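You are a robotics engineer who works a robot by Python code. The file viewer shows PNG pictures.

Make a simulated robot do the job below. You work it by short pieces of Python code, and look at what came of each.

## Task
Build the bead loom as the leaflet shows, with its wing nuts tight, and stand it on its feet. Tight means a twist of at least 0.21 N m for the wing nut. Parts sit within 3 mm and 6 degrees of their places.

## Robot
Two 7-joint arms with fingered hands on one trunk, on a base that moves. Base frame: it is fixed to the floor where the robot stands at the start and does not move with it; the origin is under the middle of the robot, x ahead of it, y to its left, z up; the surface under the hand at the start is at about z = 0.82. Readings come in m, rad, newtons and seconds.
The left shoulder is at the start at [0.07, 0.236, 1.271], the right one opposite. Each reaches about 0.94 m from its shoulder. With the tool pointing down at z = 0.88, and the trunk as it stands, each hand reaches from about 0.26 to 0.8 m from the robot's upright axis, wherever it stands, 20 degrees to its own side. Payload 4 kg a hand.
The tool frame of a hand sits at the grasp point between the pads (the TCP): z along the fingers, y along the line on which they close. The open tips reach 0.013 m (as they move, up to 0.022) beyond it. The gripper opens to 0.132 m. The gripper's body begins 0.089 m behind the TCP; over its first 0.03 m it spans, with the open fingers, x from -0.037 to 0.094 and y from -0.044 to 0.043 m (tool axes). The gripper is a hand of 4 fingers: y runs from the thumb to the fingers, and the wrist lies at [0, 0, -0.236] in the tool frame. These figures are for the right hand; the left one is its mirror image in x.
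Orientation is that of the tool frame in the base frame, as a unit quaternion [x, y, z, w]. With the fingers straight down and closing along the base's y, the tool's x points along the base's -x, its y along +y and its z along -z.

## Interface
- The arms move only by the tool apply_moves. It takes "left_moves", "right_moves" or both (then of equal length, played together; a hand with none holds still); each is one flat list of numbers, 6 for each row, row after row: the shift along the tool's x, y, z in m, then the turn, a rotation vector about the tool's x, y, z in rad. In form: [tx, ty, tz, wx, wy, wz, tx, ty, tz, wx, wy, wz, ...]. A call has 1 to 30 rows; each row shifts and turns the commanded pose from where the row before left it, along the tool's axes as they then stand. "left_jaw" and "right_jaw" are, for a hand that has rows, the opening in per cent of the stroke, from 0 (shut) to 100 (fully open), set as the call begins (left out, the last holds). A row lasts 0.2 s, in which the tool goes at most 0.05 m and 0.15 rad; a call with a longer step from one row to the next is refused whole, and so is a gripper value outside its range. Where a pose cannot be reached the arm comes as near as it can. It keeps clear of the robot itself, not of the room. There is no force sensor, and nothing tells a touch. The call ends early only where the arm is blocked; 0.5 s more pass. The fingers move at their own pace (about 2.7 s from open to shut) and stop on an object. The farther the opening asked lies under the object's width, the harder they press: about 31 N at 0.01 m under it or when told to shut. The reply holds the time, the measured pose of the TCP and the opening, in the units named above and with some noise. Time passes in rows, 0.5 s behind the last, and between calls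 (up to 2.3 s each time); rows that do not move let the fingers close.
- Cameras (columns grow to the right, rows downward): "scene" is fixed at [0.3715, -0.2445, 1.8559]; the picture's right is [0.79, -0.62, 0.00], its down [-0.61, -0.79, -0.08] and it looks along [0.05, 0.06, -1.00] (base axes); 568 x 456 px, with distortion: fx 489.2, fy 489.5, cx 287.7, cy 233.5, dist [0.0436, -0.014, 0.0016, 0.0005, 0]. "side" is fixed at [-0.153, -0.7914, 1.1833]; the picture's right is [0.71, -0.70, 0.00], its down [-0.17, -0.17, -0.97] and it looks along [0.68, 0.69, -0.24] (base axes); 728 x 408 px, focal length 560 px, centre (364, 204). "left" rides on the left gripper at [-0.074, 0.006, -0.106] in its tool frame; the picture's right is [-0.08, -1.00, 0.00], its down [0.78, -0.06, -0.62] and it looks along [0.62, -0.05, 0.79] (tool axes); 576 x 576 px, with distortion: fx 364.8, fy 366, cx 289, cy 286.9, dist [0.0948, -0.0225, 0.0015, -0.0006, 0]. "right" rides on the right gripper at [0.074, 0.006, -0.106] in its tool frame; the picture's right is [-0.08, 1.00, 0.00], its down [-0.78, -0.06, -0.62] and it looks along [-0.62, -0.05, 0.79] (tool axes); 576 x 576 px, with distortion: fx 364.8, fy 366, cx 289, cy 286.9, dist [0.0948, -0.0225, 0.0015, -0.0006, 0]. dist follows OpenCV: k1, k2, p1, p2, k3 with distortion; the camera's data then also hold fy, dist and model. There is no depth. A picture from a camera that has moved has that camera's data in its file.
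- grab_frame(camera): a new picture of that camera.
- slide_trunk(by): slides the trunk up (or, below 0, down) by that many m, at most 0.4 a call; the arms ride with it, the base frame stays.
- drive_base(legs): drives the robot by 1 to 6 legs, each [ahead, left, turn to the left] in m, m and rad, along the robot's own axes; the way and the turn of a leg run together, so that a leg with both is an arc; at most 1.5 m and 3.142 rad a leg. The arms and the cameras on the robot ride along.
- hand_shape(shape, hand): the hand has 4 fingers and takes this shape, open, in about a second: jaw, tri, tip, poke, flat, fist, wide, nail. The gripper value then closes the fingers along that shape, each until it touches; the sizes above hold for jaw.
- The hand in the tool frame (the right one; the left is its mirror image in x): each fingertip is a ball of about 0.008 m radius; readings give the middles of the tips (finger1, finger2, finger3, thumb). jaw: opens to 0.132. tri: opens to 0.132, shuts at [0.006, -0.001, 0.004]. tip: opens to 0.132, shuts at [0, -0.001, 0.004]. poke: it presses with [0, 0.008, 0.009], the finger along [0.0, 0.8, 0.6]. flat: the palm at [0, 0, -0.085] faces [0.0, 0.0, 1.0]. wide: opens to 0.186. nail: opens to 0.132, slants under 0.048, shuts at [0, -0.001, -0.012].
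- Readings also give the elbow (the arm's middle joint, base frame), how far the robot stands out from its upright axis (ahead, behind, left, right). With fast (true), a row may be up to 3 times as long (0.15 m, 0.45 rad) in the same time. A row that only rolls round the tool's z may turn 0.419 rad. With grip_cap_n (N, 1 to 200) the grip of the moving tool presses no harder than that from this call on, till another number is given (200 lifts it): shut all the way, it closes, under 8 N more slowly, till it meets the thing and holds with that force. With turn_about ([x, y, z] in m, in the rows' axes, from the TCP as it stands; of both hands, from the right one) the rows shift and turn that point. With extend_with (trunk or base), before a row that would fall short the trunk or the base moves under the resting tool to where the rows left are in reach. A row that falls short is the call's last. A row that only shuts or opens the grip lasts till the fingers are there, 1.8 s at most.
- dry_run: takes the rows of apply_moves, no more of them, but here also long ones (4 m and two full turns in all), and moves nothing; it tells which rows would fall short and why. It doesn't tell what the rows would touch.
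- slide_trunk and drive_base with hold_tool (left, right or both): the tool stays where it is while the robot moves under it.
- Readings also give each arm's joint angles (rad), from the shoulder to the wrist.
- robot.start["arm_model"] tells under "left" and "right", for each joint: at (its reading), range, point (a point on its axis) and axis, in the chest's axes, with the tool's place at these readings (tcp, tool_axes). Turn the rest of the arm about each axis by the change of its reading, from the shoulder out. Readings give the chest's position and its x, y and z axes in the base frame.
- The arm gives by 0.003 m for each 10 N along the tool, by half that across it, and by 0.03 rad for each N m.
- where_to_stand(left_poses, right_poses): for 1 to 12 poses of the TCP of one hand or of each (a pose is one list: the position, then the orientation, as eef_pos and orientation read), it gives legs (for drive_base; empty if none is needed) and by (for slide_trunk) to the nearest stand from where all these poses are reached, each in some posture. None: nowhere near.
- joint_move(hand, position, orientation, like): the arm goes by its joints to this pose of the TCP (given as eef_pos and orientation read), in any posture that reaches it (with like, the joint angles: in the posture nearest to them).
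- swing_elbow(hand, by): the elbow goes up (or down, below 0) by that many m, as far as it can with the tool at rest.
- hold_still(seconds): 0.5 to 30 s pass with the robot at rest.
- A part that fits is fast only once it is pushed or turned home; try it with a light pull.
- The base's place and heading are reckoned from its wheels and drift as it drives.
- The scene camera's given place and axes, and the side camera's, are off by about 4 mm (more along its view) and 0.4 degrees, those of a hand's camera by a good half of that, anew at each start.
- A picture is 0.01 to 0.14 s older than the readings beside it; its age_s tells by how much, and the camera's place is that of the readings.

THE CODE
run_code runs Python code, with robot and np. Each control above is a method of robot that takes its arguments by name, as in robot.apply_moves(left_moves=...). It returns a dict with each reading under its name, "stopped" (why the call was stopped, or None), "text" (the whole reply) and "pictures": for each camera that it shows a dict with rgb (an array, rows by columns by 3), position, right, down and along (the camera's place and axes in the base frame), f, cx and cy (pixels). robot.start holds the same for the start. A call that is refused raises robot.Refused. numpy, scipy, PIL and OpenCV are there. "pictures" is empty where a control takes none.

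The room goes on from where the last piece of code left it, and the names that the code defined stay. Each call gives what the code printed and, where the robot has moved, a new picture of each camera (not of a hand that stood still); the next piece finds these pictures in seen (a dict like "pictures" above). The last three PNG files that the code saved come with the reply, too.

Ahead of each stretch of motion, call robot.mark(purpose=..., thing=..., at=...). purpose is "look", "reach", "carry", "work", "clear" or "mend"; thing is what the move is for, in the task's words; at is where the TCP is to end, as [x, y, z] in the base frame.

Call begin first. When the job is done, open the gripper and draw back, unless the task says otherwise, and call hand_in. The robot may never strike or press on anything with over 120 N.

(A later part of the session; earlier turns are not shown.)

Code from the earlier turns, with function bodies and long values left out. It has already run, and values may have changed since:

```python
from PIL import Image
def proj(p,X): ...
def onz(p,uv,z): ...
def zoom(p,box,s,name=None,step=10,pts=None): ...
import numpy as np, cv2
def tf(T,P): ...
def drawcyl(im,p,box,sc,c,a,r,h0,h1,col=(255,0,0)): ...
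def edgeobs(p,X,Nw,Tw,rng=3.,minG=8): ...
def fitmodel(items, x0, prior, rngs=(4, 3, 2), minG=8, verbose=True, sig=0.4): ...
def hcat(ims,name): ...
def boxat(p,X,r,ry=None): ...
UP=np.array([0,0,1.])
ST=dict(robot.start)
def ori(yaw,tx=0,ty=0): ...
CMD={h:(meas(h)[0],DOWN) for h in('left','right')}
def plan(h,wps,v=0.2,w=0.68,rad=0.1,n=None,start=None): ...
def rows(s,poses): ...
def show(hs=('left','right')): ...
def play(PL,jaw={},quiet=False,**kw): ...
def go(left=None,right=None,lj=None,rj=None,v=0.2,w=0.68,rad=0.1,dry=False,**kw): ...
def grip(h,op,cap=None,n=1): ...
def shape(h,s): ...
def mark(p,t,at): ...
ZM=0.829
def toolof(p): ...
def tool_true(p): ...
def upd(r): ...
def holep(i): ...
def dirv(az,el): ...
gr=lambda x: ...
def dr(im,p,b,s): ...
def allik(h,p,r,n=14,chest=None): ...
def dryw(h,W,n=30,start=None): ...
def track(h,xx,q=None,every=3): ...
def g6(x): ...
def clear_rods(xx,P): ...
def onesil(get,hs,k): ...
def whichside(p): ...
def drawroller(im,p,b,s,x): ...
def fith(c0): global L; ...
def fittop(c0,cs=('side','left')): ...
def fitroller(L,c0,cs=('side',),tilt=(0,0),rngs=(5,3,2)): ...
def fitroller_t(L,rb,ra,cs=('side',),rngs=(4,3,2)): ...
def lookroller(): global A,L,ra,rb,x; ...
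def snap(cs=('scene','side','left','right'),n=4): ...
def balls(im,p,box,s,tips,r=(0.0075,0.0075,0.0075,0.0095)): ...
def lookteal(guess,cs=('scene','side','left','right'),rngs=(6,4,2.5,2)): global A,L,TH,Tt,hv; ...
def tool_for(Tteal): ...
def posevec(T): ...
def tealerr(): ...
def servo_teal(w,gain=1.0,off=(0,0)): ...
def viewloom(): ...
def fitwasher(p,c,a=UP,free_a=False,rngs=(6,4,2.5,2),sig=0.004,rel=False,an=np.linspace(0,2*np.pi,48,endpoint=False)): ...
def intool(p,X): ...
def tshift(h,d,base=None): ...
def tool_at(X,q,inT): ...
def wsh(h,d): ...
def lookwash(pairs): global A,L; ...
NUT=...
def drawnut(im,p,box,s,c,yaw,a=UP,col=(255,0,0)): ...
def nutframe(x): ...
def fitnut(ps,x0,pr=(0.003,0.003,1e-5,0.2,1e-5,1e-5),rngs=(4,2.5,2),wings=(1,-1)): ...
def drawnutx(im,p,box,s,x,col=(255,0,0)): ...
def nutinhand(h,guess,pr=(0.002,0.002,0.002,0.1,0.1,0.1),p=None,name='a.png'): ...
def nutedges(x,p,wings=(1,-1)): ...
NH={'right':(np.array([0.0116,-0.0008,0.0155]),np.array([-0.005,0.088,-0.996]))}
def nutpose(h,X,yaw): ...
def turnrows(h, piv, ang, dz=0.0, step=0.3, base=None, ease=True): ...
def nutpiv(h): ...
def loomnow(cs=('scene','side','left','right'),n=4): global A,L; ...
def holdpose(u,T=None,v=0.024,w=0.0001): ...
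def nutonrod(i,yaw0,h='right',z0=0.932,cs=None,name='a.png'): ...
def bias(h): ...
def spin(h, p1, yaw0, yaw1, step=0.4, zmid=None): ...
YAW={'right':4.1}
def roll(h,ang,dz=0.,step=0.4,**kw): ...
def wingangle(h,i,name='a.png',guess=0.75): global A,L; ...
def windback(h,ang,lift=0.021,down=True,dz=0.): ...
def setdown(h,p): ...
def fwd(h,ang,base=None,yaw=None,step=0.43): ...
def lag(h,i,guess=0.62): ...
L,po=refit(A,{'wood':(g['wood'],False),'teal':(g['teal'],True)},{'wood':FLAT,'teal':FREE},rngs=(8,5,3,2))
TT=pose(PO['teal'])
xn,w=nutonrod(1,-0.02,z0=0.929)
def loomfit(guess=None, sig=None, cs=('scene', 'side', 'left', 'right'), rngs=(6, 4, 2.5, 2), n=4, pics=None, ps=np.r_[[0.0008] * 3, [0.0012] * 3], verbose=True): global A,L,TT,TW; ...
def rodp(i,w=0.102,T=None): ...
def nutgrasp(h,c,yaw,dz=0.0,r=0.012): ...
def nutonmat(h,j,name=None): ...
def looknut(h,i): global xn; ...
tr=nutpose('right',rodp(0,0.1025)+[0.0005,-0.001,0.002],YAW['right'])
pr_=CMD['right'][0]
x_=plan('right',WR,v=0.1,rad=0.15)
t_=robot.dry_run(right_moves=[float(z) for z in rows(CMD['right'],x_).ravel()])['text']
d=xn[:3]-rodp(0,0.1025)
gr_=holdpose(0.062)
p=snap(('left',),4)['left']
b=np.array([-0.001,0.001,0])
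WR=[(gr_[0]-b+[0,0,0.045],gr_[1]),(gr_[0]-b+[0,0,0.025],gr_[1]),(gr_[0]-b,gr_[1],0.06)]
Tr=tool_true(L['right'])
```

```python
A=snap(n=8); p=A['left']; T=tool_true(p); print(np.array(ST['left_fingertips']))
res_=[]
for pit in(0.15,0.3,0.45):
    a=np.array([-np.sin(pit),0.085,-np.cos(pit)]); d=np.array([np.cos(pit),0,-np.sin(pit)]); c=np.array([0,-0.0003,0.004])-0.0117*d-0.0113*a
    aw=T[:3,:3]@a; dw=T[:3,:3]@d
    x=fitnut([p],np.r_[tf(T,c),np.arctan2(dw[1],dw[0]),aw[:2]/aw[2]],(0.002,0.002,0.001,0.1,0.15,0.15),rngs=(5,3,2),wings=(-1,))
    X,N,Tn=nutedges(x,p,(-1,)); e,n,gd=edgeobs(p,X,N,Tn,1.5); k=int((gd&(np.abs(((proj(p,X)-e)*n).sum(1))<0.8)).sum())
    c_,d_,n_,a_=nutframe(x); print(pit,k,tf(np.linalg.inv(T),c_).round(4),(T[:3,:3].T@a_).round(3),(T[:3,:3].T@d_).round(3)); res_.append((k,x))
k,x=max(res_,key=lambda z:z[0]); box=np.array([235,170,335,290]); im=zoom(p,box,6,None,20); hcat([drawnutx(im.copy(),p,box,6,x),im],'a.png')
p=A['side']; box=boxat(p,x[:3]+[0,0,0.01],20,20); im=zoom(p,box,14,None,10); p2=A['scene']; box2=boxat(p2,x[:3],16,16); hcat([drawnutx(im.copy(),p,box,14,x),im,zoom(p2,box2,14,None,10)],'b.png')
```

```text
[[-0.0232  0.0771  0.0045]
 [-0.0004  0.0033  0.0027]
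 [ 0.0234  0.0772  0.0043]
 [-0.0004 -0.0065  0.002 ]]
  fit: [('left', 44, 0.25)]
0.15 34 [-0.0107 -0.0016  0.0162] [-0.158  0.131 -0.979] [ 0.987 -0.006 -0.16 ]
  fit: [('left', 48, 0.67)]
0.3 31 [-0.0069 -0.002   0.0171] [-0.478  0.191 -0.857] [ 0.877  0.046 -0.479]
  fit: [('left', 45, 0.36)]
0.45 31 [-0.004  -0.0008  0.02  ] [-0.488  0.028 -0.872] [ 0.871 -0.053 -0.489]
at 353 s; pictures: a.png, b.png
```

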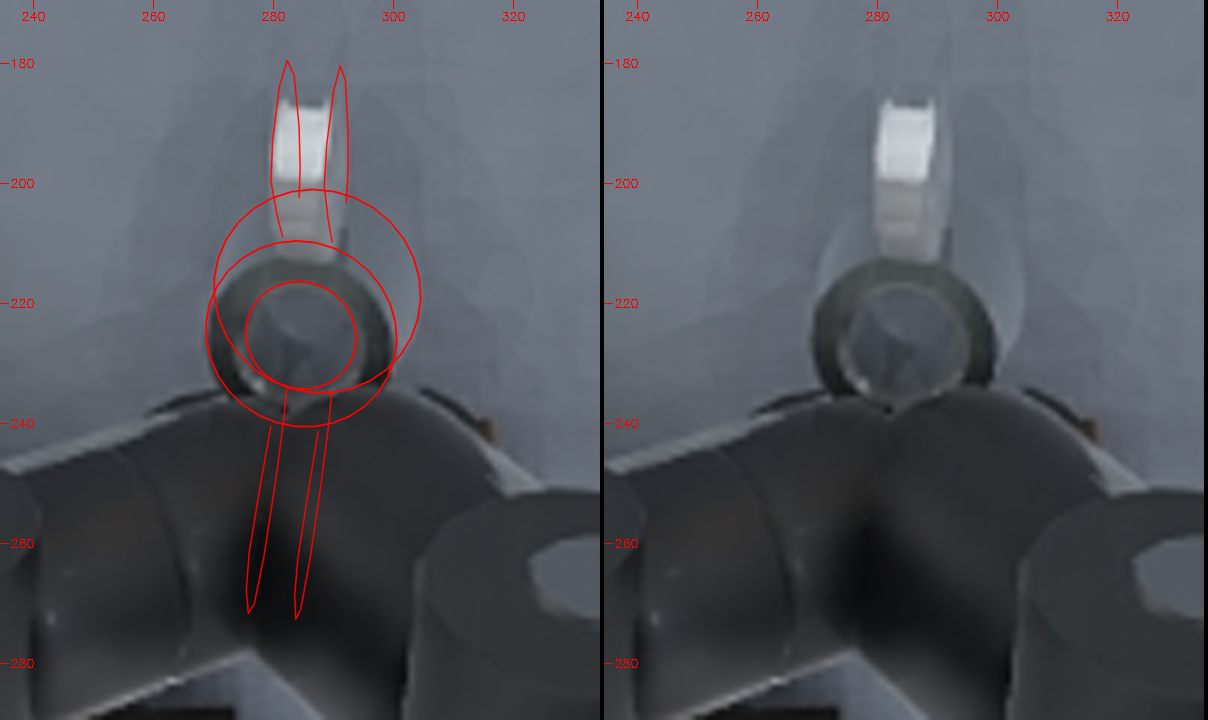

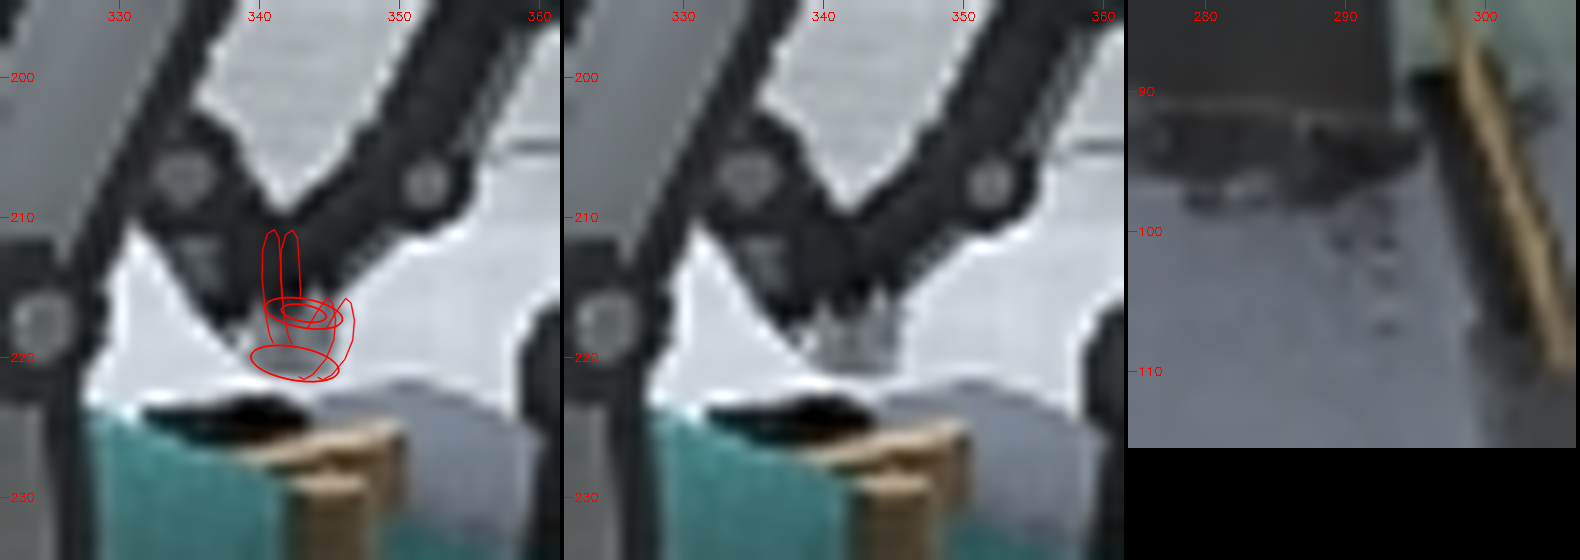

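```python
NH['left']=(np.array([-0.0107,-0.0016,0.0162]),np.array([-0.155,0.125,-0.98])); YAW['left']=4.0
tl=nutpose('left',rodp(-1,0.1025)+[0.002,-0.0015,0.004],YAW['left']); pl0=CMD['left'][0]
WL=[(pl0+[-0.02,0,0.05],None),(np.r_[0.52,0.025,0.98],tl[1]),(np.r_[tl[0][:2]+[0.012,0.002],0.98],tl[1],0.12),(tl[0]+[0,0,0.006],tl[1],0.05),(tl[0],tl[1],0.03)]
x_=plan('left',WL,v=0.1,rad=0.15); print(np.array([a[0] for a in x_]).round(3))
t_=robot.dry_run(left_moves=[float(z) for z in rows(CMD['left'],x_).ravel()])['text']; print(t_); track('left',x_,every=6)
print('cam',tl[0]+tl[1].apply([-0.085,0,-0.11]),'right box',CMD['right'][0]+CMD['right'][1].apply([-0.06,0,-0.12]))
if 'every row' in t_:
    mark('work','teal side',CMD['right'][0]); grip('right',0,12)
    mark('carry','wing nut',tl[0]); play({'left':x_}); print(np.array(ST['left_fingertips'])); looknut('left',-1)
```

```text
[[0.598 0.035 0.891]
 [0.592 0.035 0.905]
 [0.584 0.035 0.923]
 [0.574 0.034 0.938]
 [0.559 0.031 0.951]
 [0.543 0.029 0.963]
 [0.526 0.026 0.973]
 [0.507 0.023 0.979]
 [0.484 0.018 0.98 ]
 [0.46  0.014 0.98 ]
 [0.44  0.011 0.978]
 [0.429 0.009 0.973]
 [0.423 0.008 0.967]
 [0.421 0.007 0.961]
 [0.421 0.007 0.959]]
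every row is in reach
left fingertips at the last pose, as now bent (base frame): [[0.462, -0.058, 0.969], [0.422, 0.007, 0.957], [0.493, -0.024, 0.962], [0.415, 0.012, 0.957]]
   [0.598 0.035 0.891] [ 1.65  0.1  -1.96  1.18 -1.25  0.21  2.24] 0.0 [0.42 0.24 1.28] [0.6  0.04 1.13]
   [0.526 0.026 0.973] [ 1.76  0.36 -1.8   1.67 -1.23  0.2   2.24] 0.0 [0.4  0.33 1.33] [0.53 0.07 1.21]
   [0.423 0.008 0.967] [ 1.73  0.42 -1.74  2.04 -1.21  0.08  2.49] 0.0 [0.4  0.35 1.32] [0.42 0.05 1.2 ]
   [0.421 0.007 0.959] [ 1.72  0.41 -1.75  2.04 -1.2   0.06  2.49] 0.0 [0.4  0.35 1.31] [0.42 0.05 1.19]
cam [ 0.366  -0.0338  1.0799] right box [ 0.4059 -0.1268  1.0472]
t 354.9 rows 1
right pos [ 0.3955 -0.1879  0.9297] err mm [-4.8 -1.4  2.6] rot err mrad [ 4.4  8.3 -0.2] open 0.0373 j [ 1.86  0.74 -2.03  2.26 -1.23  0.01 -0.  ]
[[ 0.0226  0.0264  0.0068]
 [ 0.      0.0268  0.0059]
 [-0.0226  0.0278  0.0058]
 [ 0.0001 -0.0324  0.0041]]
t 359.1 rows 15
left pos [0.4197 0.0087 0.9592] err mm [-1.1  1.4  0.3] rot err mrad [ 4.2 -1.8 -0.2] open 0.0 j [ 1.78  0.41 -1.82  2.06 -1.14  0.08  2.51]
[[-0.0232  0.0771  0.0045]
 [ 0.0008  0.0069  0.006 ]
 [ 0.0234  0.0772  0.0043]
 [-0.0002 -0.003   0.0008]]
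  [('scene', 0, 2, 0.25), ('scene', 1, 50, 0.14), ('side', 0, 99, 0.08), ('side', 1, 62, 0.18), ('left', 0, 2, 0.82), ('left', 1, 48, 0.07), ('right', 0, 6, 0.76), ('right', 1, 144, 0.15)]
  loom [ 0.387  -0.1192  0.8379] u [-0.081 -0.997 -0.001] v [ 0.997 -0.081  0.   ] w [-0.    -0.001  1.   ] moved [-2.7  5.5 -0.2 -1.   1.6 11.4]
  fit: [('left', 38, 0.69)]
nut [ 0.4109 -0.001   0.9455  0.8558 -0.0161  0.0361] inT [-0.0106 -0.001   0.0163] d fit [-4.  -1.9  5. ] d by tool [-4.5 -1.5  5. ]
at 361 s; pictures: scene, right, left, side, a.png, b.png
```

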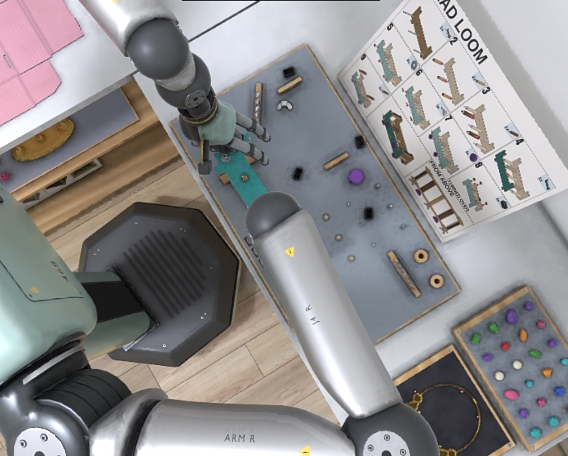

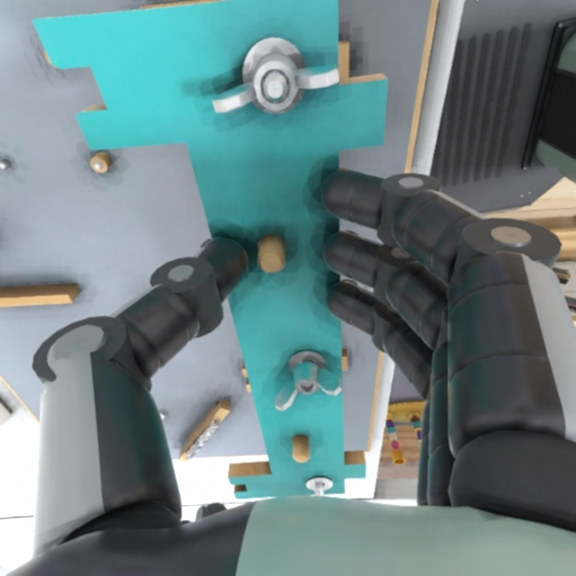

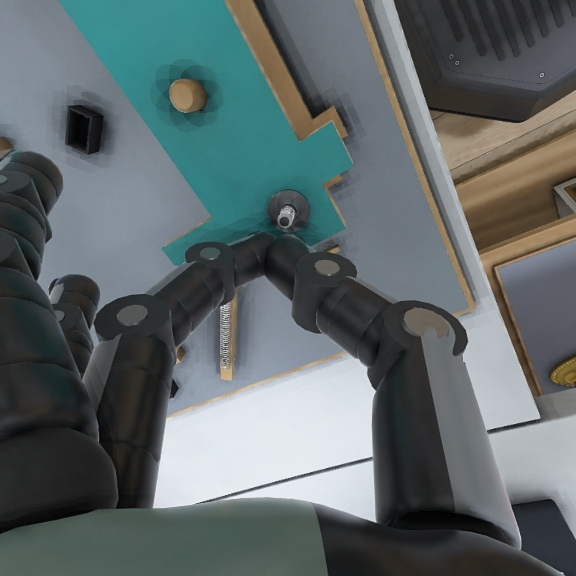

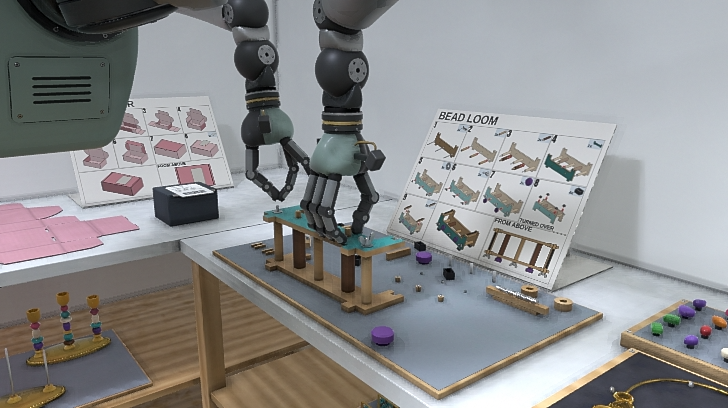

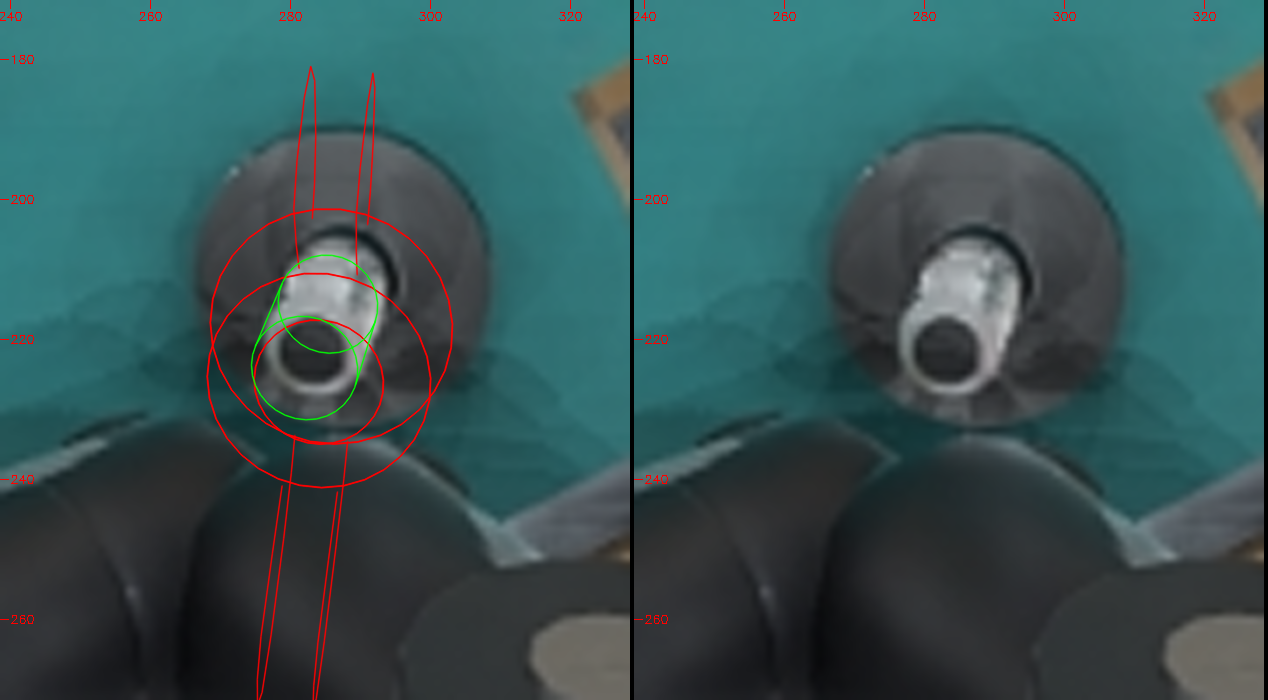

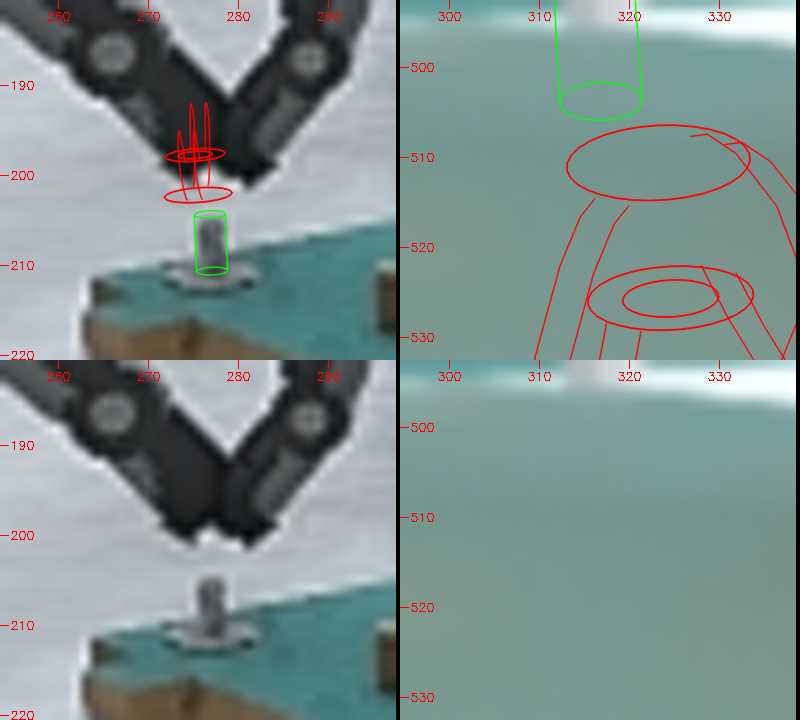

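```python
r=robot.hold_still(seconds=0.5); upd(r); show(); print(np.array(ST['right_fingertips']))
loomfit(n=8); Tr=tool_true(L['right']); print(tf(np.linalg.inv(TT)@Tr,np.array(ST['right_fingertips'])).round(4))
X=onz(A['scene'],np.array([284,105.]),ZM+0.006); print(X)
hcat([zoom(A['scene'],boxat(A['scene'],X,24,24),14,None,10),zoom(A['side'],np.array([280,190,400,270]),7,None,20)],'a.png')
p=L['left']; print(proj(p,X)); 
hcat([zoom(p,boxat(p,X,50,50),6,None,20),zoom(L['right'],boxat(L['right'],X,40,40),7,None,20)],'b.png')
```

```text
left pos [0.4196 0.0087 0.9593] err mm [-1.2  1.4  0.4] rot err mrad [ 4.2 -1.8 -0.2] open 0.0 j [ 1.78  0.41 -1.82  2.06 -1.14  0.08  2.51]
right pos [ 0.3986 -0.1868  0.9392] err mm [-1.7 -0.3 12.1] rot err mrad [-2.9  4.4 -5.9] open 0.0312 j [ 1.89  0.73 -2.04  2.26 -1.23  0.04  0.01]
[[ 0.0235  0.0181  0.0043]
 [-0.0002  0.0181  0.0033]
 [-0.0229  0.0189  0.0041]
 [ 0.0006 -0.026   0.0025]]
  [('scene', 0, 2, 0.14), ('scene', 1, 49, 0.15), ('side', 0, 99, 0.1), ('side', 1, 62, 0.14), ('left', 0, 2, 1.03), ('left', 1, 47, 0.04), ('right', 0, 7, 0.66), ('right', 1, 142, 0.13)]
  loom [ 0.387  -0.1187  0.8379] u [-0.08  -0.997 -0.003] v [ 0.997 -0.08  -0.002] w [ 0.002 -0.003  1.   ] moved [-0.5  0.1 -0.  -2.6  1.4  1.1]
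[[ 0.0905 -0.0008  0.0083]
 [ 0.0668 -0.0005  0.0092]
 [ 0.0441 -0.0009  0.0083]
 [ 0.0683  0.0436  0.0099]]
[0.5843 0.0377 0.835 ]
[160.8665 325.0058]
at 366 s; pictures: scene, side, a.png, b.png
```

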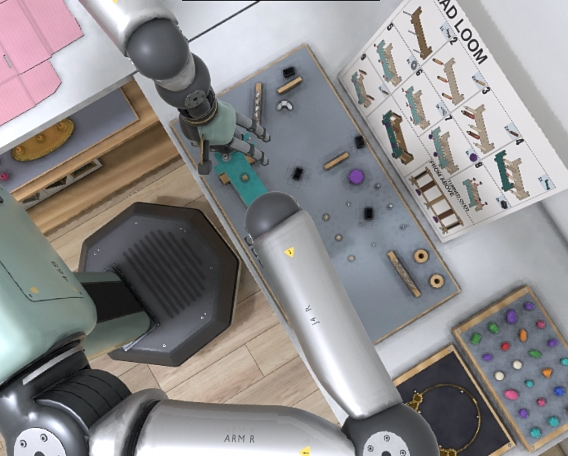

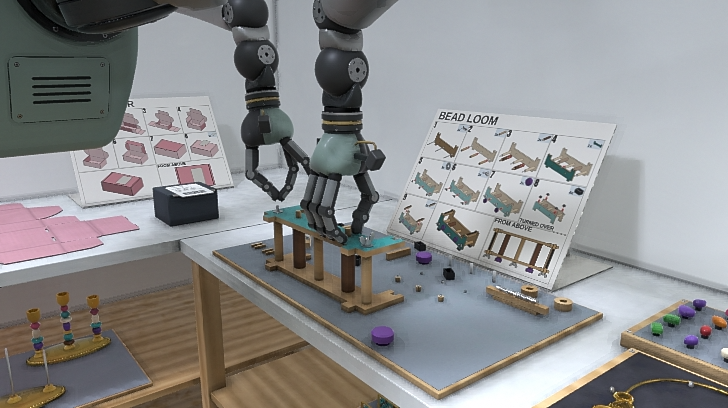

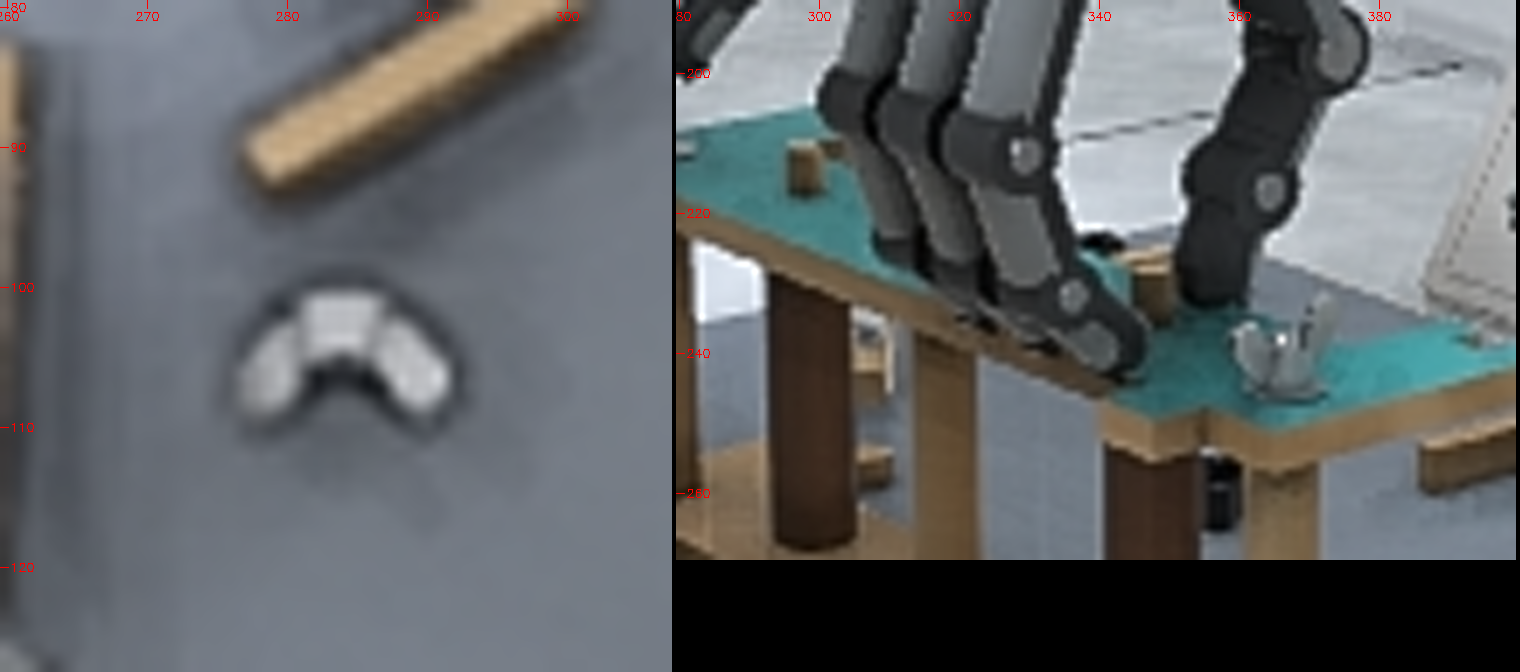

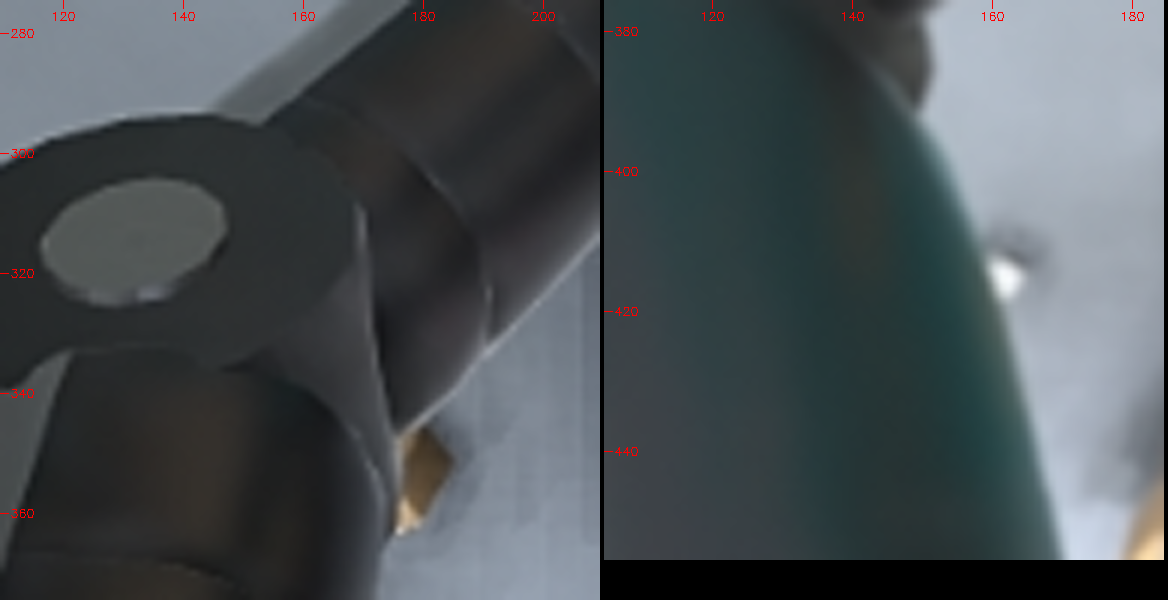

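```python
gr_=holdpose(0.062); b=np.array([-0.0012,-0.0005,-0.0005]); pr_=CMD['right'][0]
PR=[(pr_+[0,0,z],CMD['right'][1]) for z in(0.008,0.015,0.017)]+[(gr_[0]-b+[0,0,z],gr_[1]) for z in(0.017,0.017,0.016,0.010,0.003,0)]
sc=A['scene']; wl=onz(sc,np.array([278.3,106.6]),ZM+0.005); wr=onz(sc,np.array([289.6,106.2]),ZM+0.005); Qb=onz(sc,np.array([284,100.4]),ZM+0.0065)
sp=(wr-wl)/np.linalg.norm(wr-wl); yw=np.arctan2(-sp[0],sp[1])%(2*np.pi); print(Qb,sp,yw); YAW['left']=yw
ph=np.r_[Qb[:2]+[0.002,-0.0015],0.878]
WL=[(np.array([0.46,0.012,0.972]),ori(yw)),(np.array([0.55,0.033,0.94]),ori(yw)),(ph+[0,0,0.015],ori(yw)),(ph,ori(yw),0.08)]
mark('mend','wing nut',ph)
play({'right':PR,'left':plan('left',WL,v=0.16,rad=0.12)},{'right':0.066,'left':0.008},grip_cap_n=8)
loomfit(n=6); Tr=tool_true(L['right']); print(tf(np.linalg.inv(TT)@Tr,np.array(ST['right_fingertips'])).round(4)); print(np.array(ST['left_fingertips']))
zoom(A['left'],np.array([200,130,380,330]),5,'a.png',20);
```

```text
[0.5904 0.0454 0.8355] [ 0.8106 -0.5855  0.    ] 4.0868395435936
t 368.7 rows 9
right pos [ 0.4058 -0.1817  0.9276] err mm [-1.6  0.5  0.5] rot err mrad [0.3 3.3 1.1] open 0.0654 j [ 1.86  0.71 -2.04  2.23 -1.22  0.01 -0.02]
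left pos [0.5908 0.0452 0.8789] err mm [-1.6  1.3  0.9] rot err mrad [-0.9 -2.7  1.7] open 0.0083 j [ 1.71  0.13 -2.09  1.3  -1.11  0.26  2.15]
  [('scene', 0, 7, 0.1), ('scene', 1, 76, 0.08), ('side', 0, 95, 0.09), ('side', 1, 78, 0.19), ('right', 0, 6, 0.45), ('right', 1, 143, 0.14)]
  loom [ 0.3868 -0.119   0.8381] u [-0.077 -0.997 -0.002] v [ 0.997 -0.077  0.001] w [-0.001 -0.002  1.   ] moved [ 0.2 -0.4  0.3  3.5 -0.7  2.7]
[[ 0.086  -0.016  -0.0041]
 [ 0.0631 -0.0167 -0.0045]
 [ 0.0403 -0.0167 -0.0038]
 [ 0.0633  0.067  -0.0038]]
[[-0.023   0.1033 -0.0121]
 [-0.0003  0.0113  0.0048]
 [ 0.0222  0.103  -0.0124]
 [ 0.0002 -0.014   0.0026]]
at 369 s; pictures: scene, right, left, side, a.png
```

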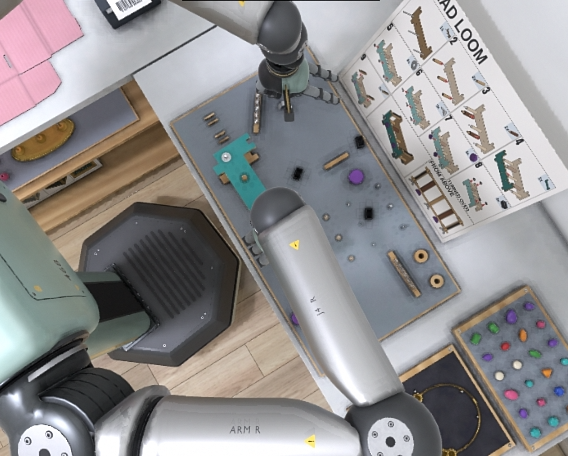

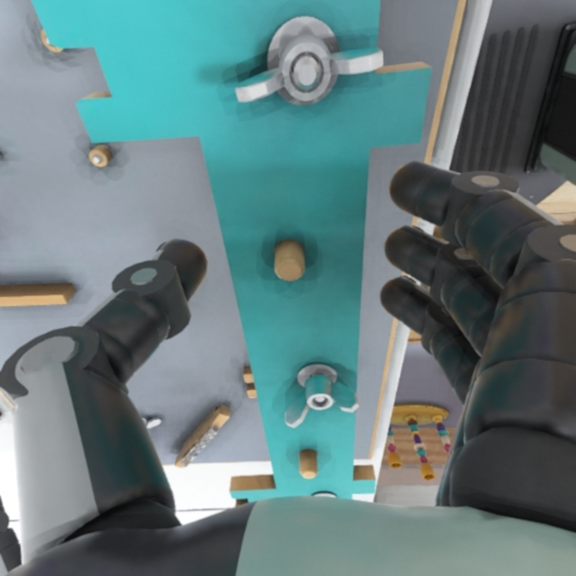

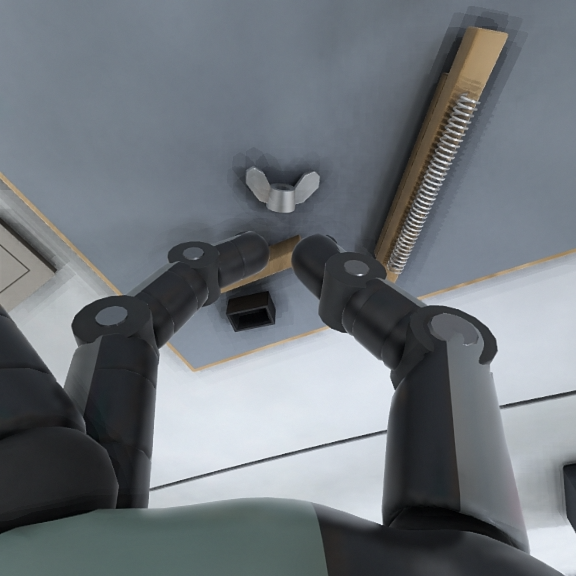

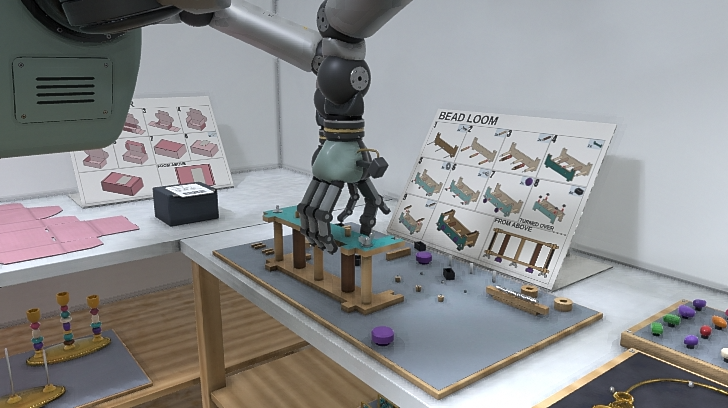

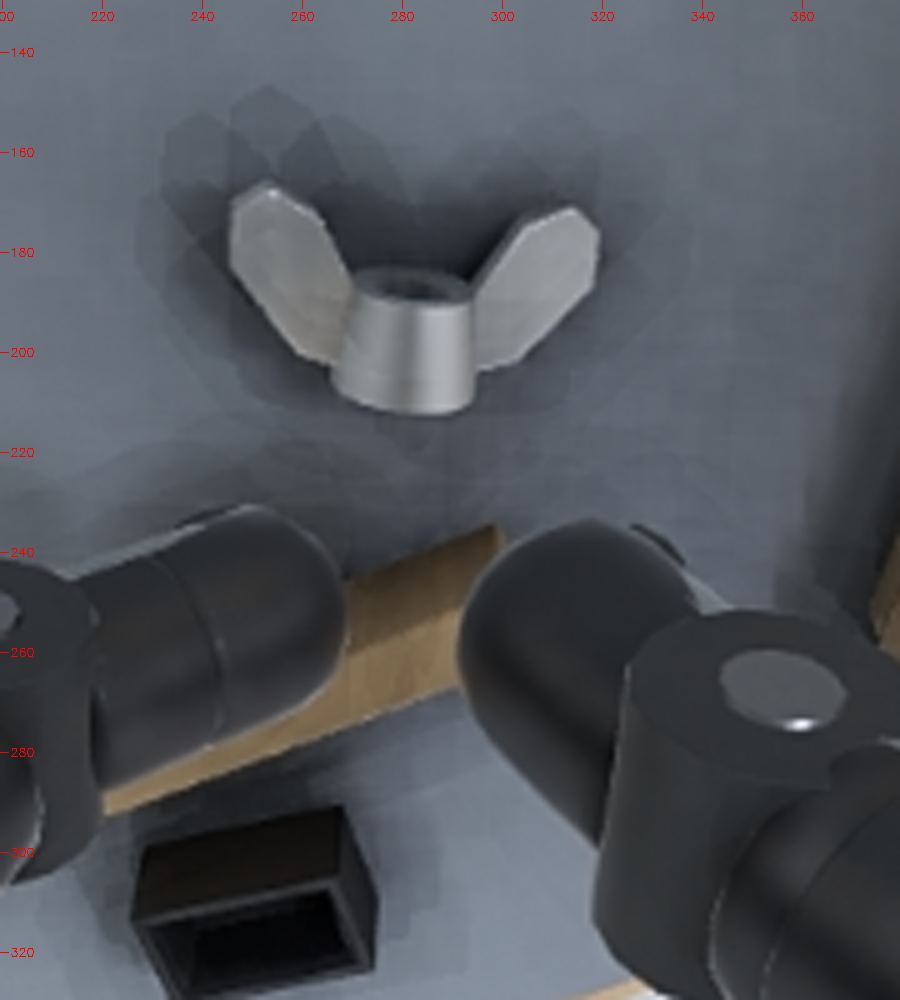

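```python
p=A['left']; T=toolof(p); Ti=np.linalg.inv(T)
def nutlie(x):  # c(3), heading of axis, pitch down, roll
    a=np.array([np.cos(x[3])*np.cos(x[4]),np.sin(x[3])*np.cos(x[4]),-np.sin(x[4])]); d0=np.cross(UP,a); d0/=np.linalg.norm(d0); n0=np.cross(a,d0); d=d0*np.cos(x[5])+n0*np.sin(x[5]); return x[:3],d,np.cross(a,d),a
def lieedges(x,p):
    c,d,n,a=nutlie(x); n=n*np.sign(n[2]); pr=NUT['prof']; Xs=[];Ns=[];Ts=[]
    for s_ in(1,-1):
        for i in range(1,len(pr)-1):
            t=pr[i+1]-pr[i]; t=t/np.linalg.norm(t)
            for f in(0.25,0.75):
                q=pr[i]+(pr[i+1]-pr[i])*f; Xs.append(c+s_*q[0]*d+q[1]*a+NUT['t']*n*(1 if i<4 else 0)); Ts.append(s_*t[0]*d+t[1]*a); Ns.append(s_*t[1]*d-t[0]*a)
    for r,hh in((NUT['r0'],0),(NUT['r1'],NUT['h'])):
        for an in np.linspace(-1.1,1.1,9):
            N=n*np.cos(an)+d*np.sin(an); Xs.append(c+a*hh+r*N); Ns.append(N); Ts.append(np.cross(a,N))
    return np.array(Xs),np.array(Ns),np.array(Ts)
c0=onz(p,np.array([280.5,205.]),ZM+0.0065); print(c0)
x=fitmodel([(p,lieedges)],np.r_[c0,YAW['left']-0.05,0.1,0],(0.002,0.002,0.0002,0.2,0.05,0.25),(5,3,2,1.5)); XL=x
c,d,n,a=nutlie(x); print(x,'base in tool',tf(Ti,c).round(4),'axis',(Ti[:3,:3]@a).round(3),'wing',d.round(3))
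for nm,uv,z in(('rail corner',(299,235),ZM),('rail edge',(269,246),ZM)): print(nm,onz(p,np.array(uv,float),z).round(4),tf(Ti,onz(p,np.array(uv,float),z)).round(4))
e0=onz(p,np.array([269,246.]),ZM)
for hh in(0.008,0.01,0.012,0.014): print(hh,proj(p,e0+[0,0,hh]).round(1))
box=np.array([230,150,340,280]); im=zoom(p,box,7,None,20)
for q in proj(p,lieedges(x,p)[0]): cv2.circle(im,tuple(int(v) for v in (q-box[:2]+0.5)*7),2,(255,0,0),-1)
Image.fromarray(im).save('a.png'); print(T[:3,3])
```

```text
[0.5882 0.0424 0.8355]
  fit: [('left', 50, 0.36)]
[0.5882 0.0422 0.8355 4.0529 0.1315 0.2108] base in tool [-0.0029  0.001   0.0436] axis [-0.991 -0.034  0.131] wing [ 0.756 -0.621  0.207]
rail corner [0.5906 0.0632 0.829 ] [ 0.0155 -0.0094  0.0501]
rail edge [0.6067 0.0608 0.829 ] [0.023  0.0051 0.0501]
0.008 [268.3 254.8]
0.01 [268.1 257. ]
0.012 [267.9 259.4]
0.014 [267.8 261.7]
[0.589  0.0452 0.8791]
at 369 s; pictures: a.png
```

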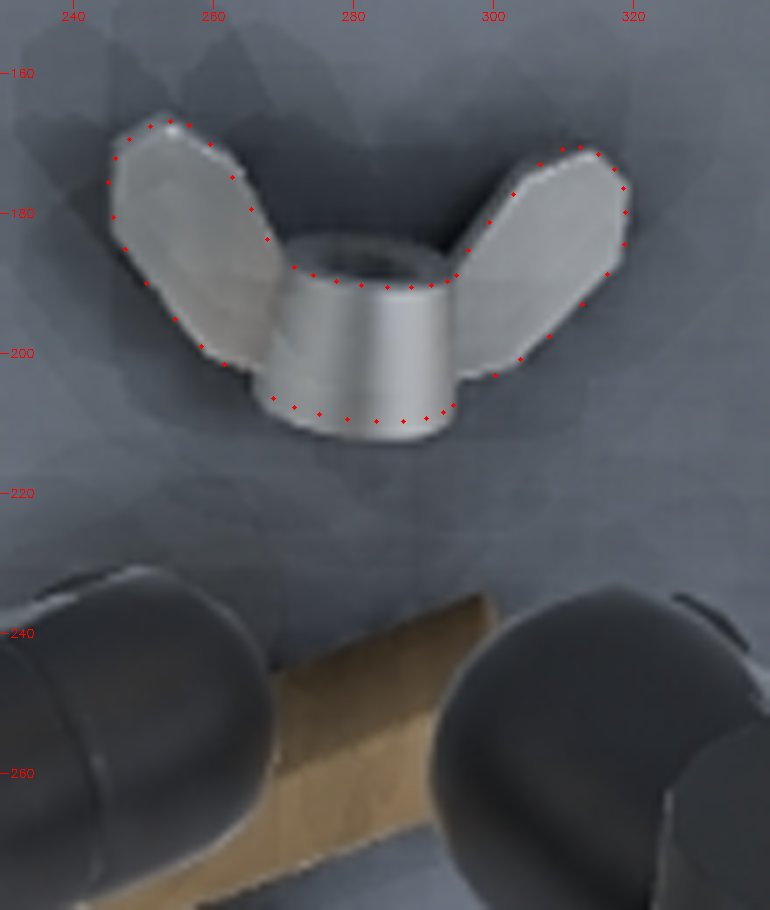

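```python
mark('mend','wing nut',CMD['left'][0]-[0,0,0.029])
go(left=[tshift('left',[-0.0036,0.0014,0.012]),tshift('left',[-0.0036,0.0014,0.024]),tshift('left',[-0.0036,0.0014,0.029])+(0.015,)],lj=0.0015,v=0.05,rad=0.06)
print(np.array(ST['left_fingertips']))
A=snap(('left','side')); p=A['left']; zoom(p,np.array([210,160,360,310]),6,'a.png',20)
def lieshow(x0,name='b.png',pr=(0.003,0.003,0.0003,0.2,0.1,0.25)):
    p=A['left']; Ti=np.linalg.inv(toolof(p)); x=fitmodel([(p,lambda x,p:tuple(z[:-18] for z in lieedges(x,p)))],x0,pr,(6,4,2.5,1.5)); c,d,n,a=nutlie(x)
    print(x,'base in tool',tf(Ti,c).round(4),'axis',(Ti[:3,:3]@a).round(3)); box=boxat(p,c,70,60); im=zoom(p,box,6,None,20)
    for q in proj(p,lieedges(x,p)[0]): cv2.circle(im,tuple(int(v) for v in (q-box[:2]+0.5)*6),2,(255,0,0),-1)
    Image.fromarray(im).save(name); return x
XL=lieshow(XL)
```

```text
t 370.2 rows 5
left pos [0.5906 0.0409 0.8529] err mm [-0.8  0.7  3.9] rot err mrad [-2.7 -3.6  1.7] open 0.0 j [ 1.66  0.1  -2.11  1.25 -1.09  0.24  2.13]
[[-0.0233  0.0895 -0.0027]
 [-0.0001  0.0049  0.0049]
 [ 0.0231  0.0914 -0.0038]
 [ 0.0001 -0.0066  0.0029]]
  fit: [('left', 29, 0.18)]
[0.5888 0.0411 0.8354 4.0004 0.0368 0.1727] base in tool [ 0.     -0.0011  0.017 ] axis [-0.995 -0.088  0.037]
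at 370 s; pictures: scene, left, side, a.png, b.png
```

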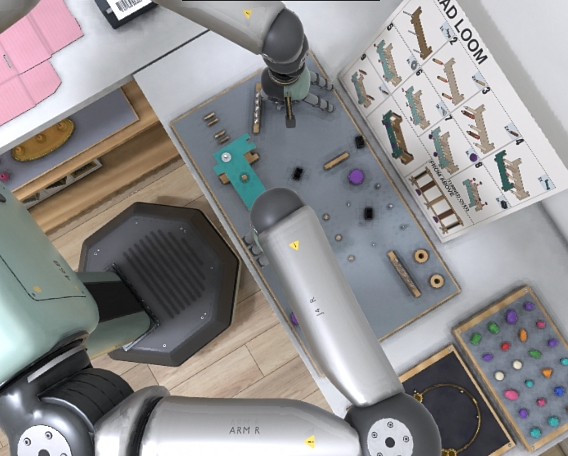

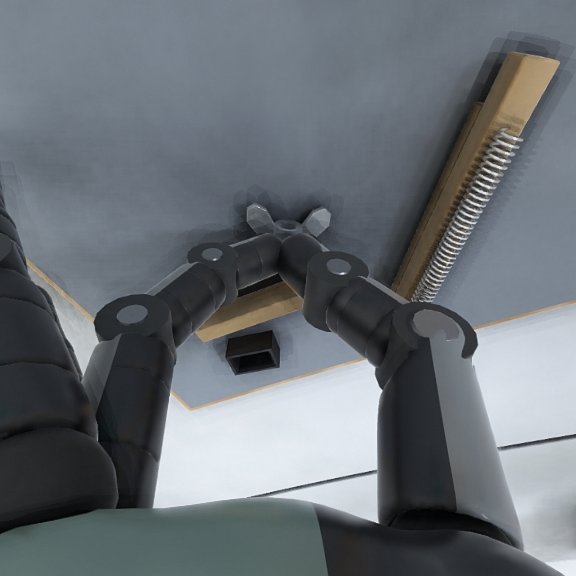

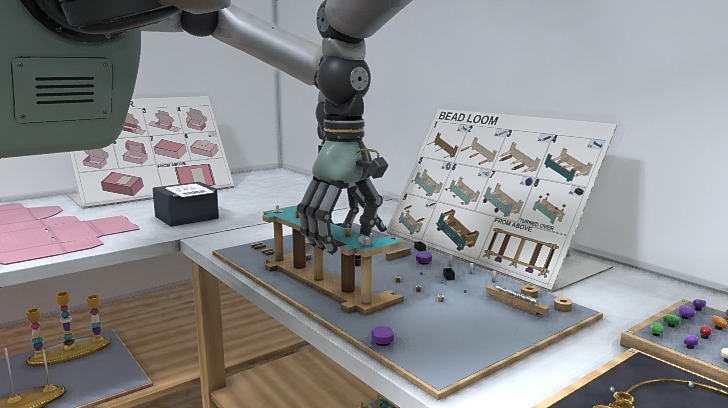

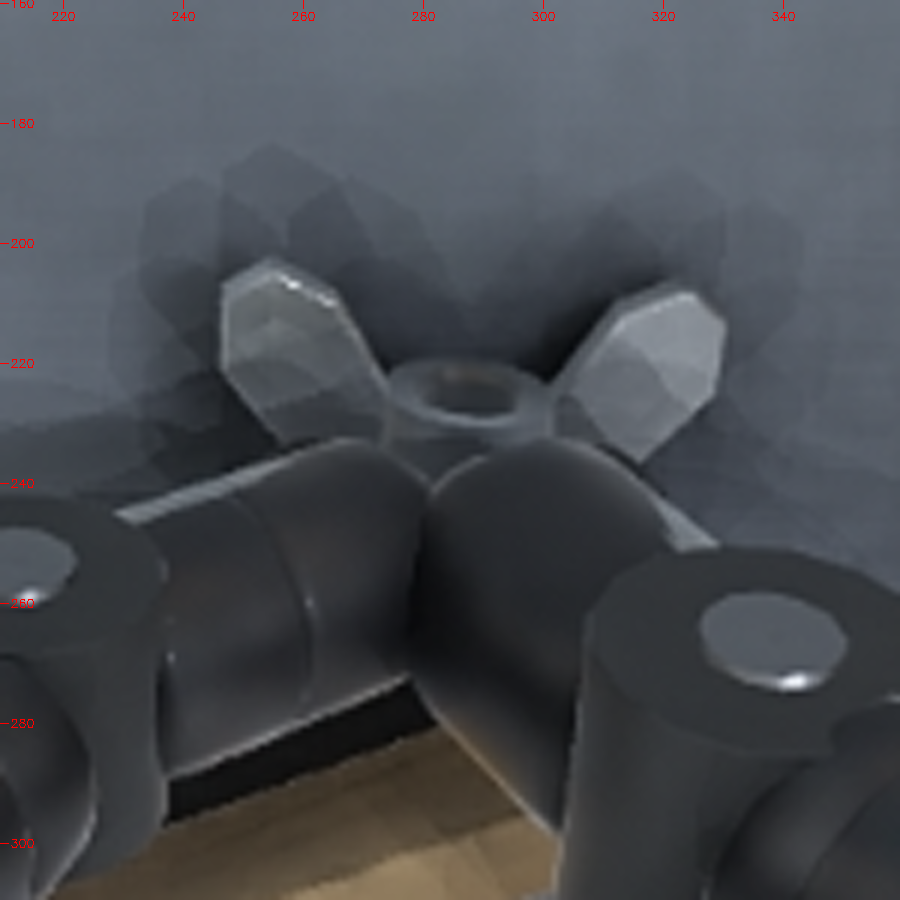

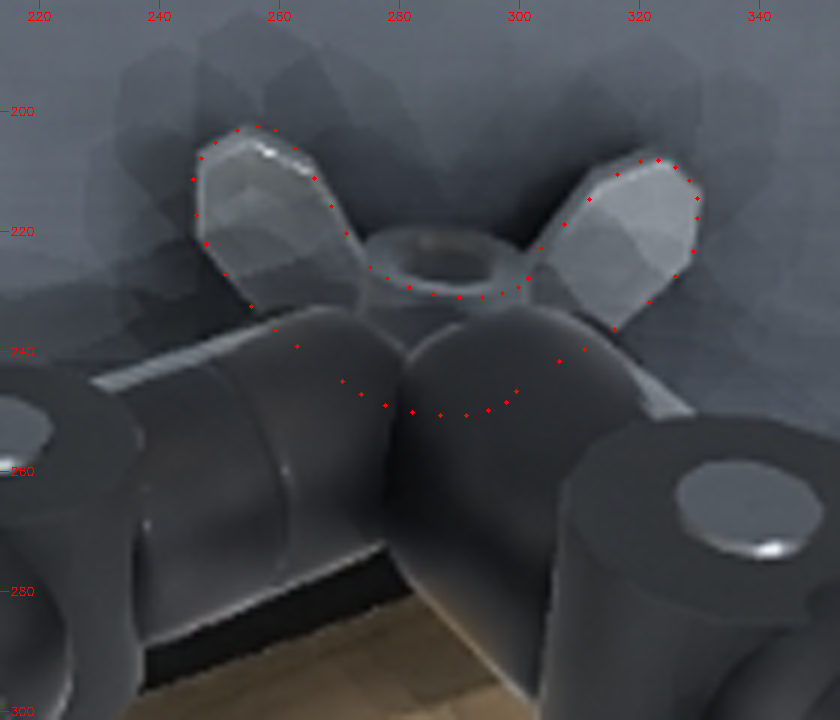

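```python
go(left=[tshift('left',[-0.001,0,-0.0017])+(0.01,),tshift('left',[-0.018,0,-0.0017])+(0.025,)],rad=0.05)
print(np.array(ST['left_fingertips']))
A=snap(('left','side')); p=A['left']; zoom(p,np.array([210,160,360,330]),6,'a.png',20)
g=XL.copy(); g[:3]+=CMD['left'][1].apply([-0.017,0,0]); XL=lieshow(g)
```

```text
t 371.7 rows 5
left pos [0.5793 0.0265 0.8521] err mm [-1.5  0.9  1.4] rot err mrad [ 0.  -4.5  1.7] open 0.0 j [ 1.65  0.08 -2.09  1.28 -1.1   0.22  2.17]
[[-0.023   0.0814  0.0018]
 [-0.0001  0.0049  0.0049]
 [ 0.023   0.0871  0.    ]
 [ 0.0001 -0.0066  0.0029]]
  fit: [('left', 7, 0.15)]
[0.5815 0.0222 0.8354 3.7352 0.0179 0.051 ] base in tool [-0.0009  0.0048  0.0159] axis [-0.939 -0.344  0.015]
at 372 s; pictures: scene, left, side, a.png, b.png
```

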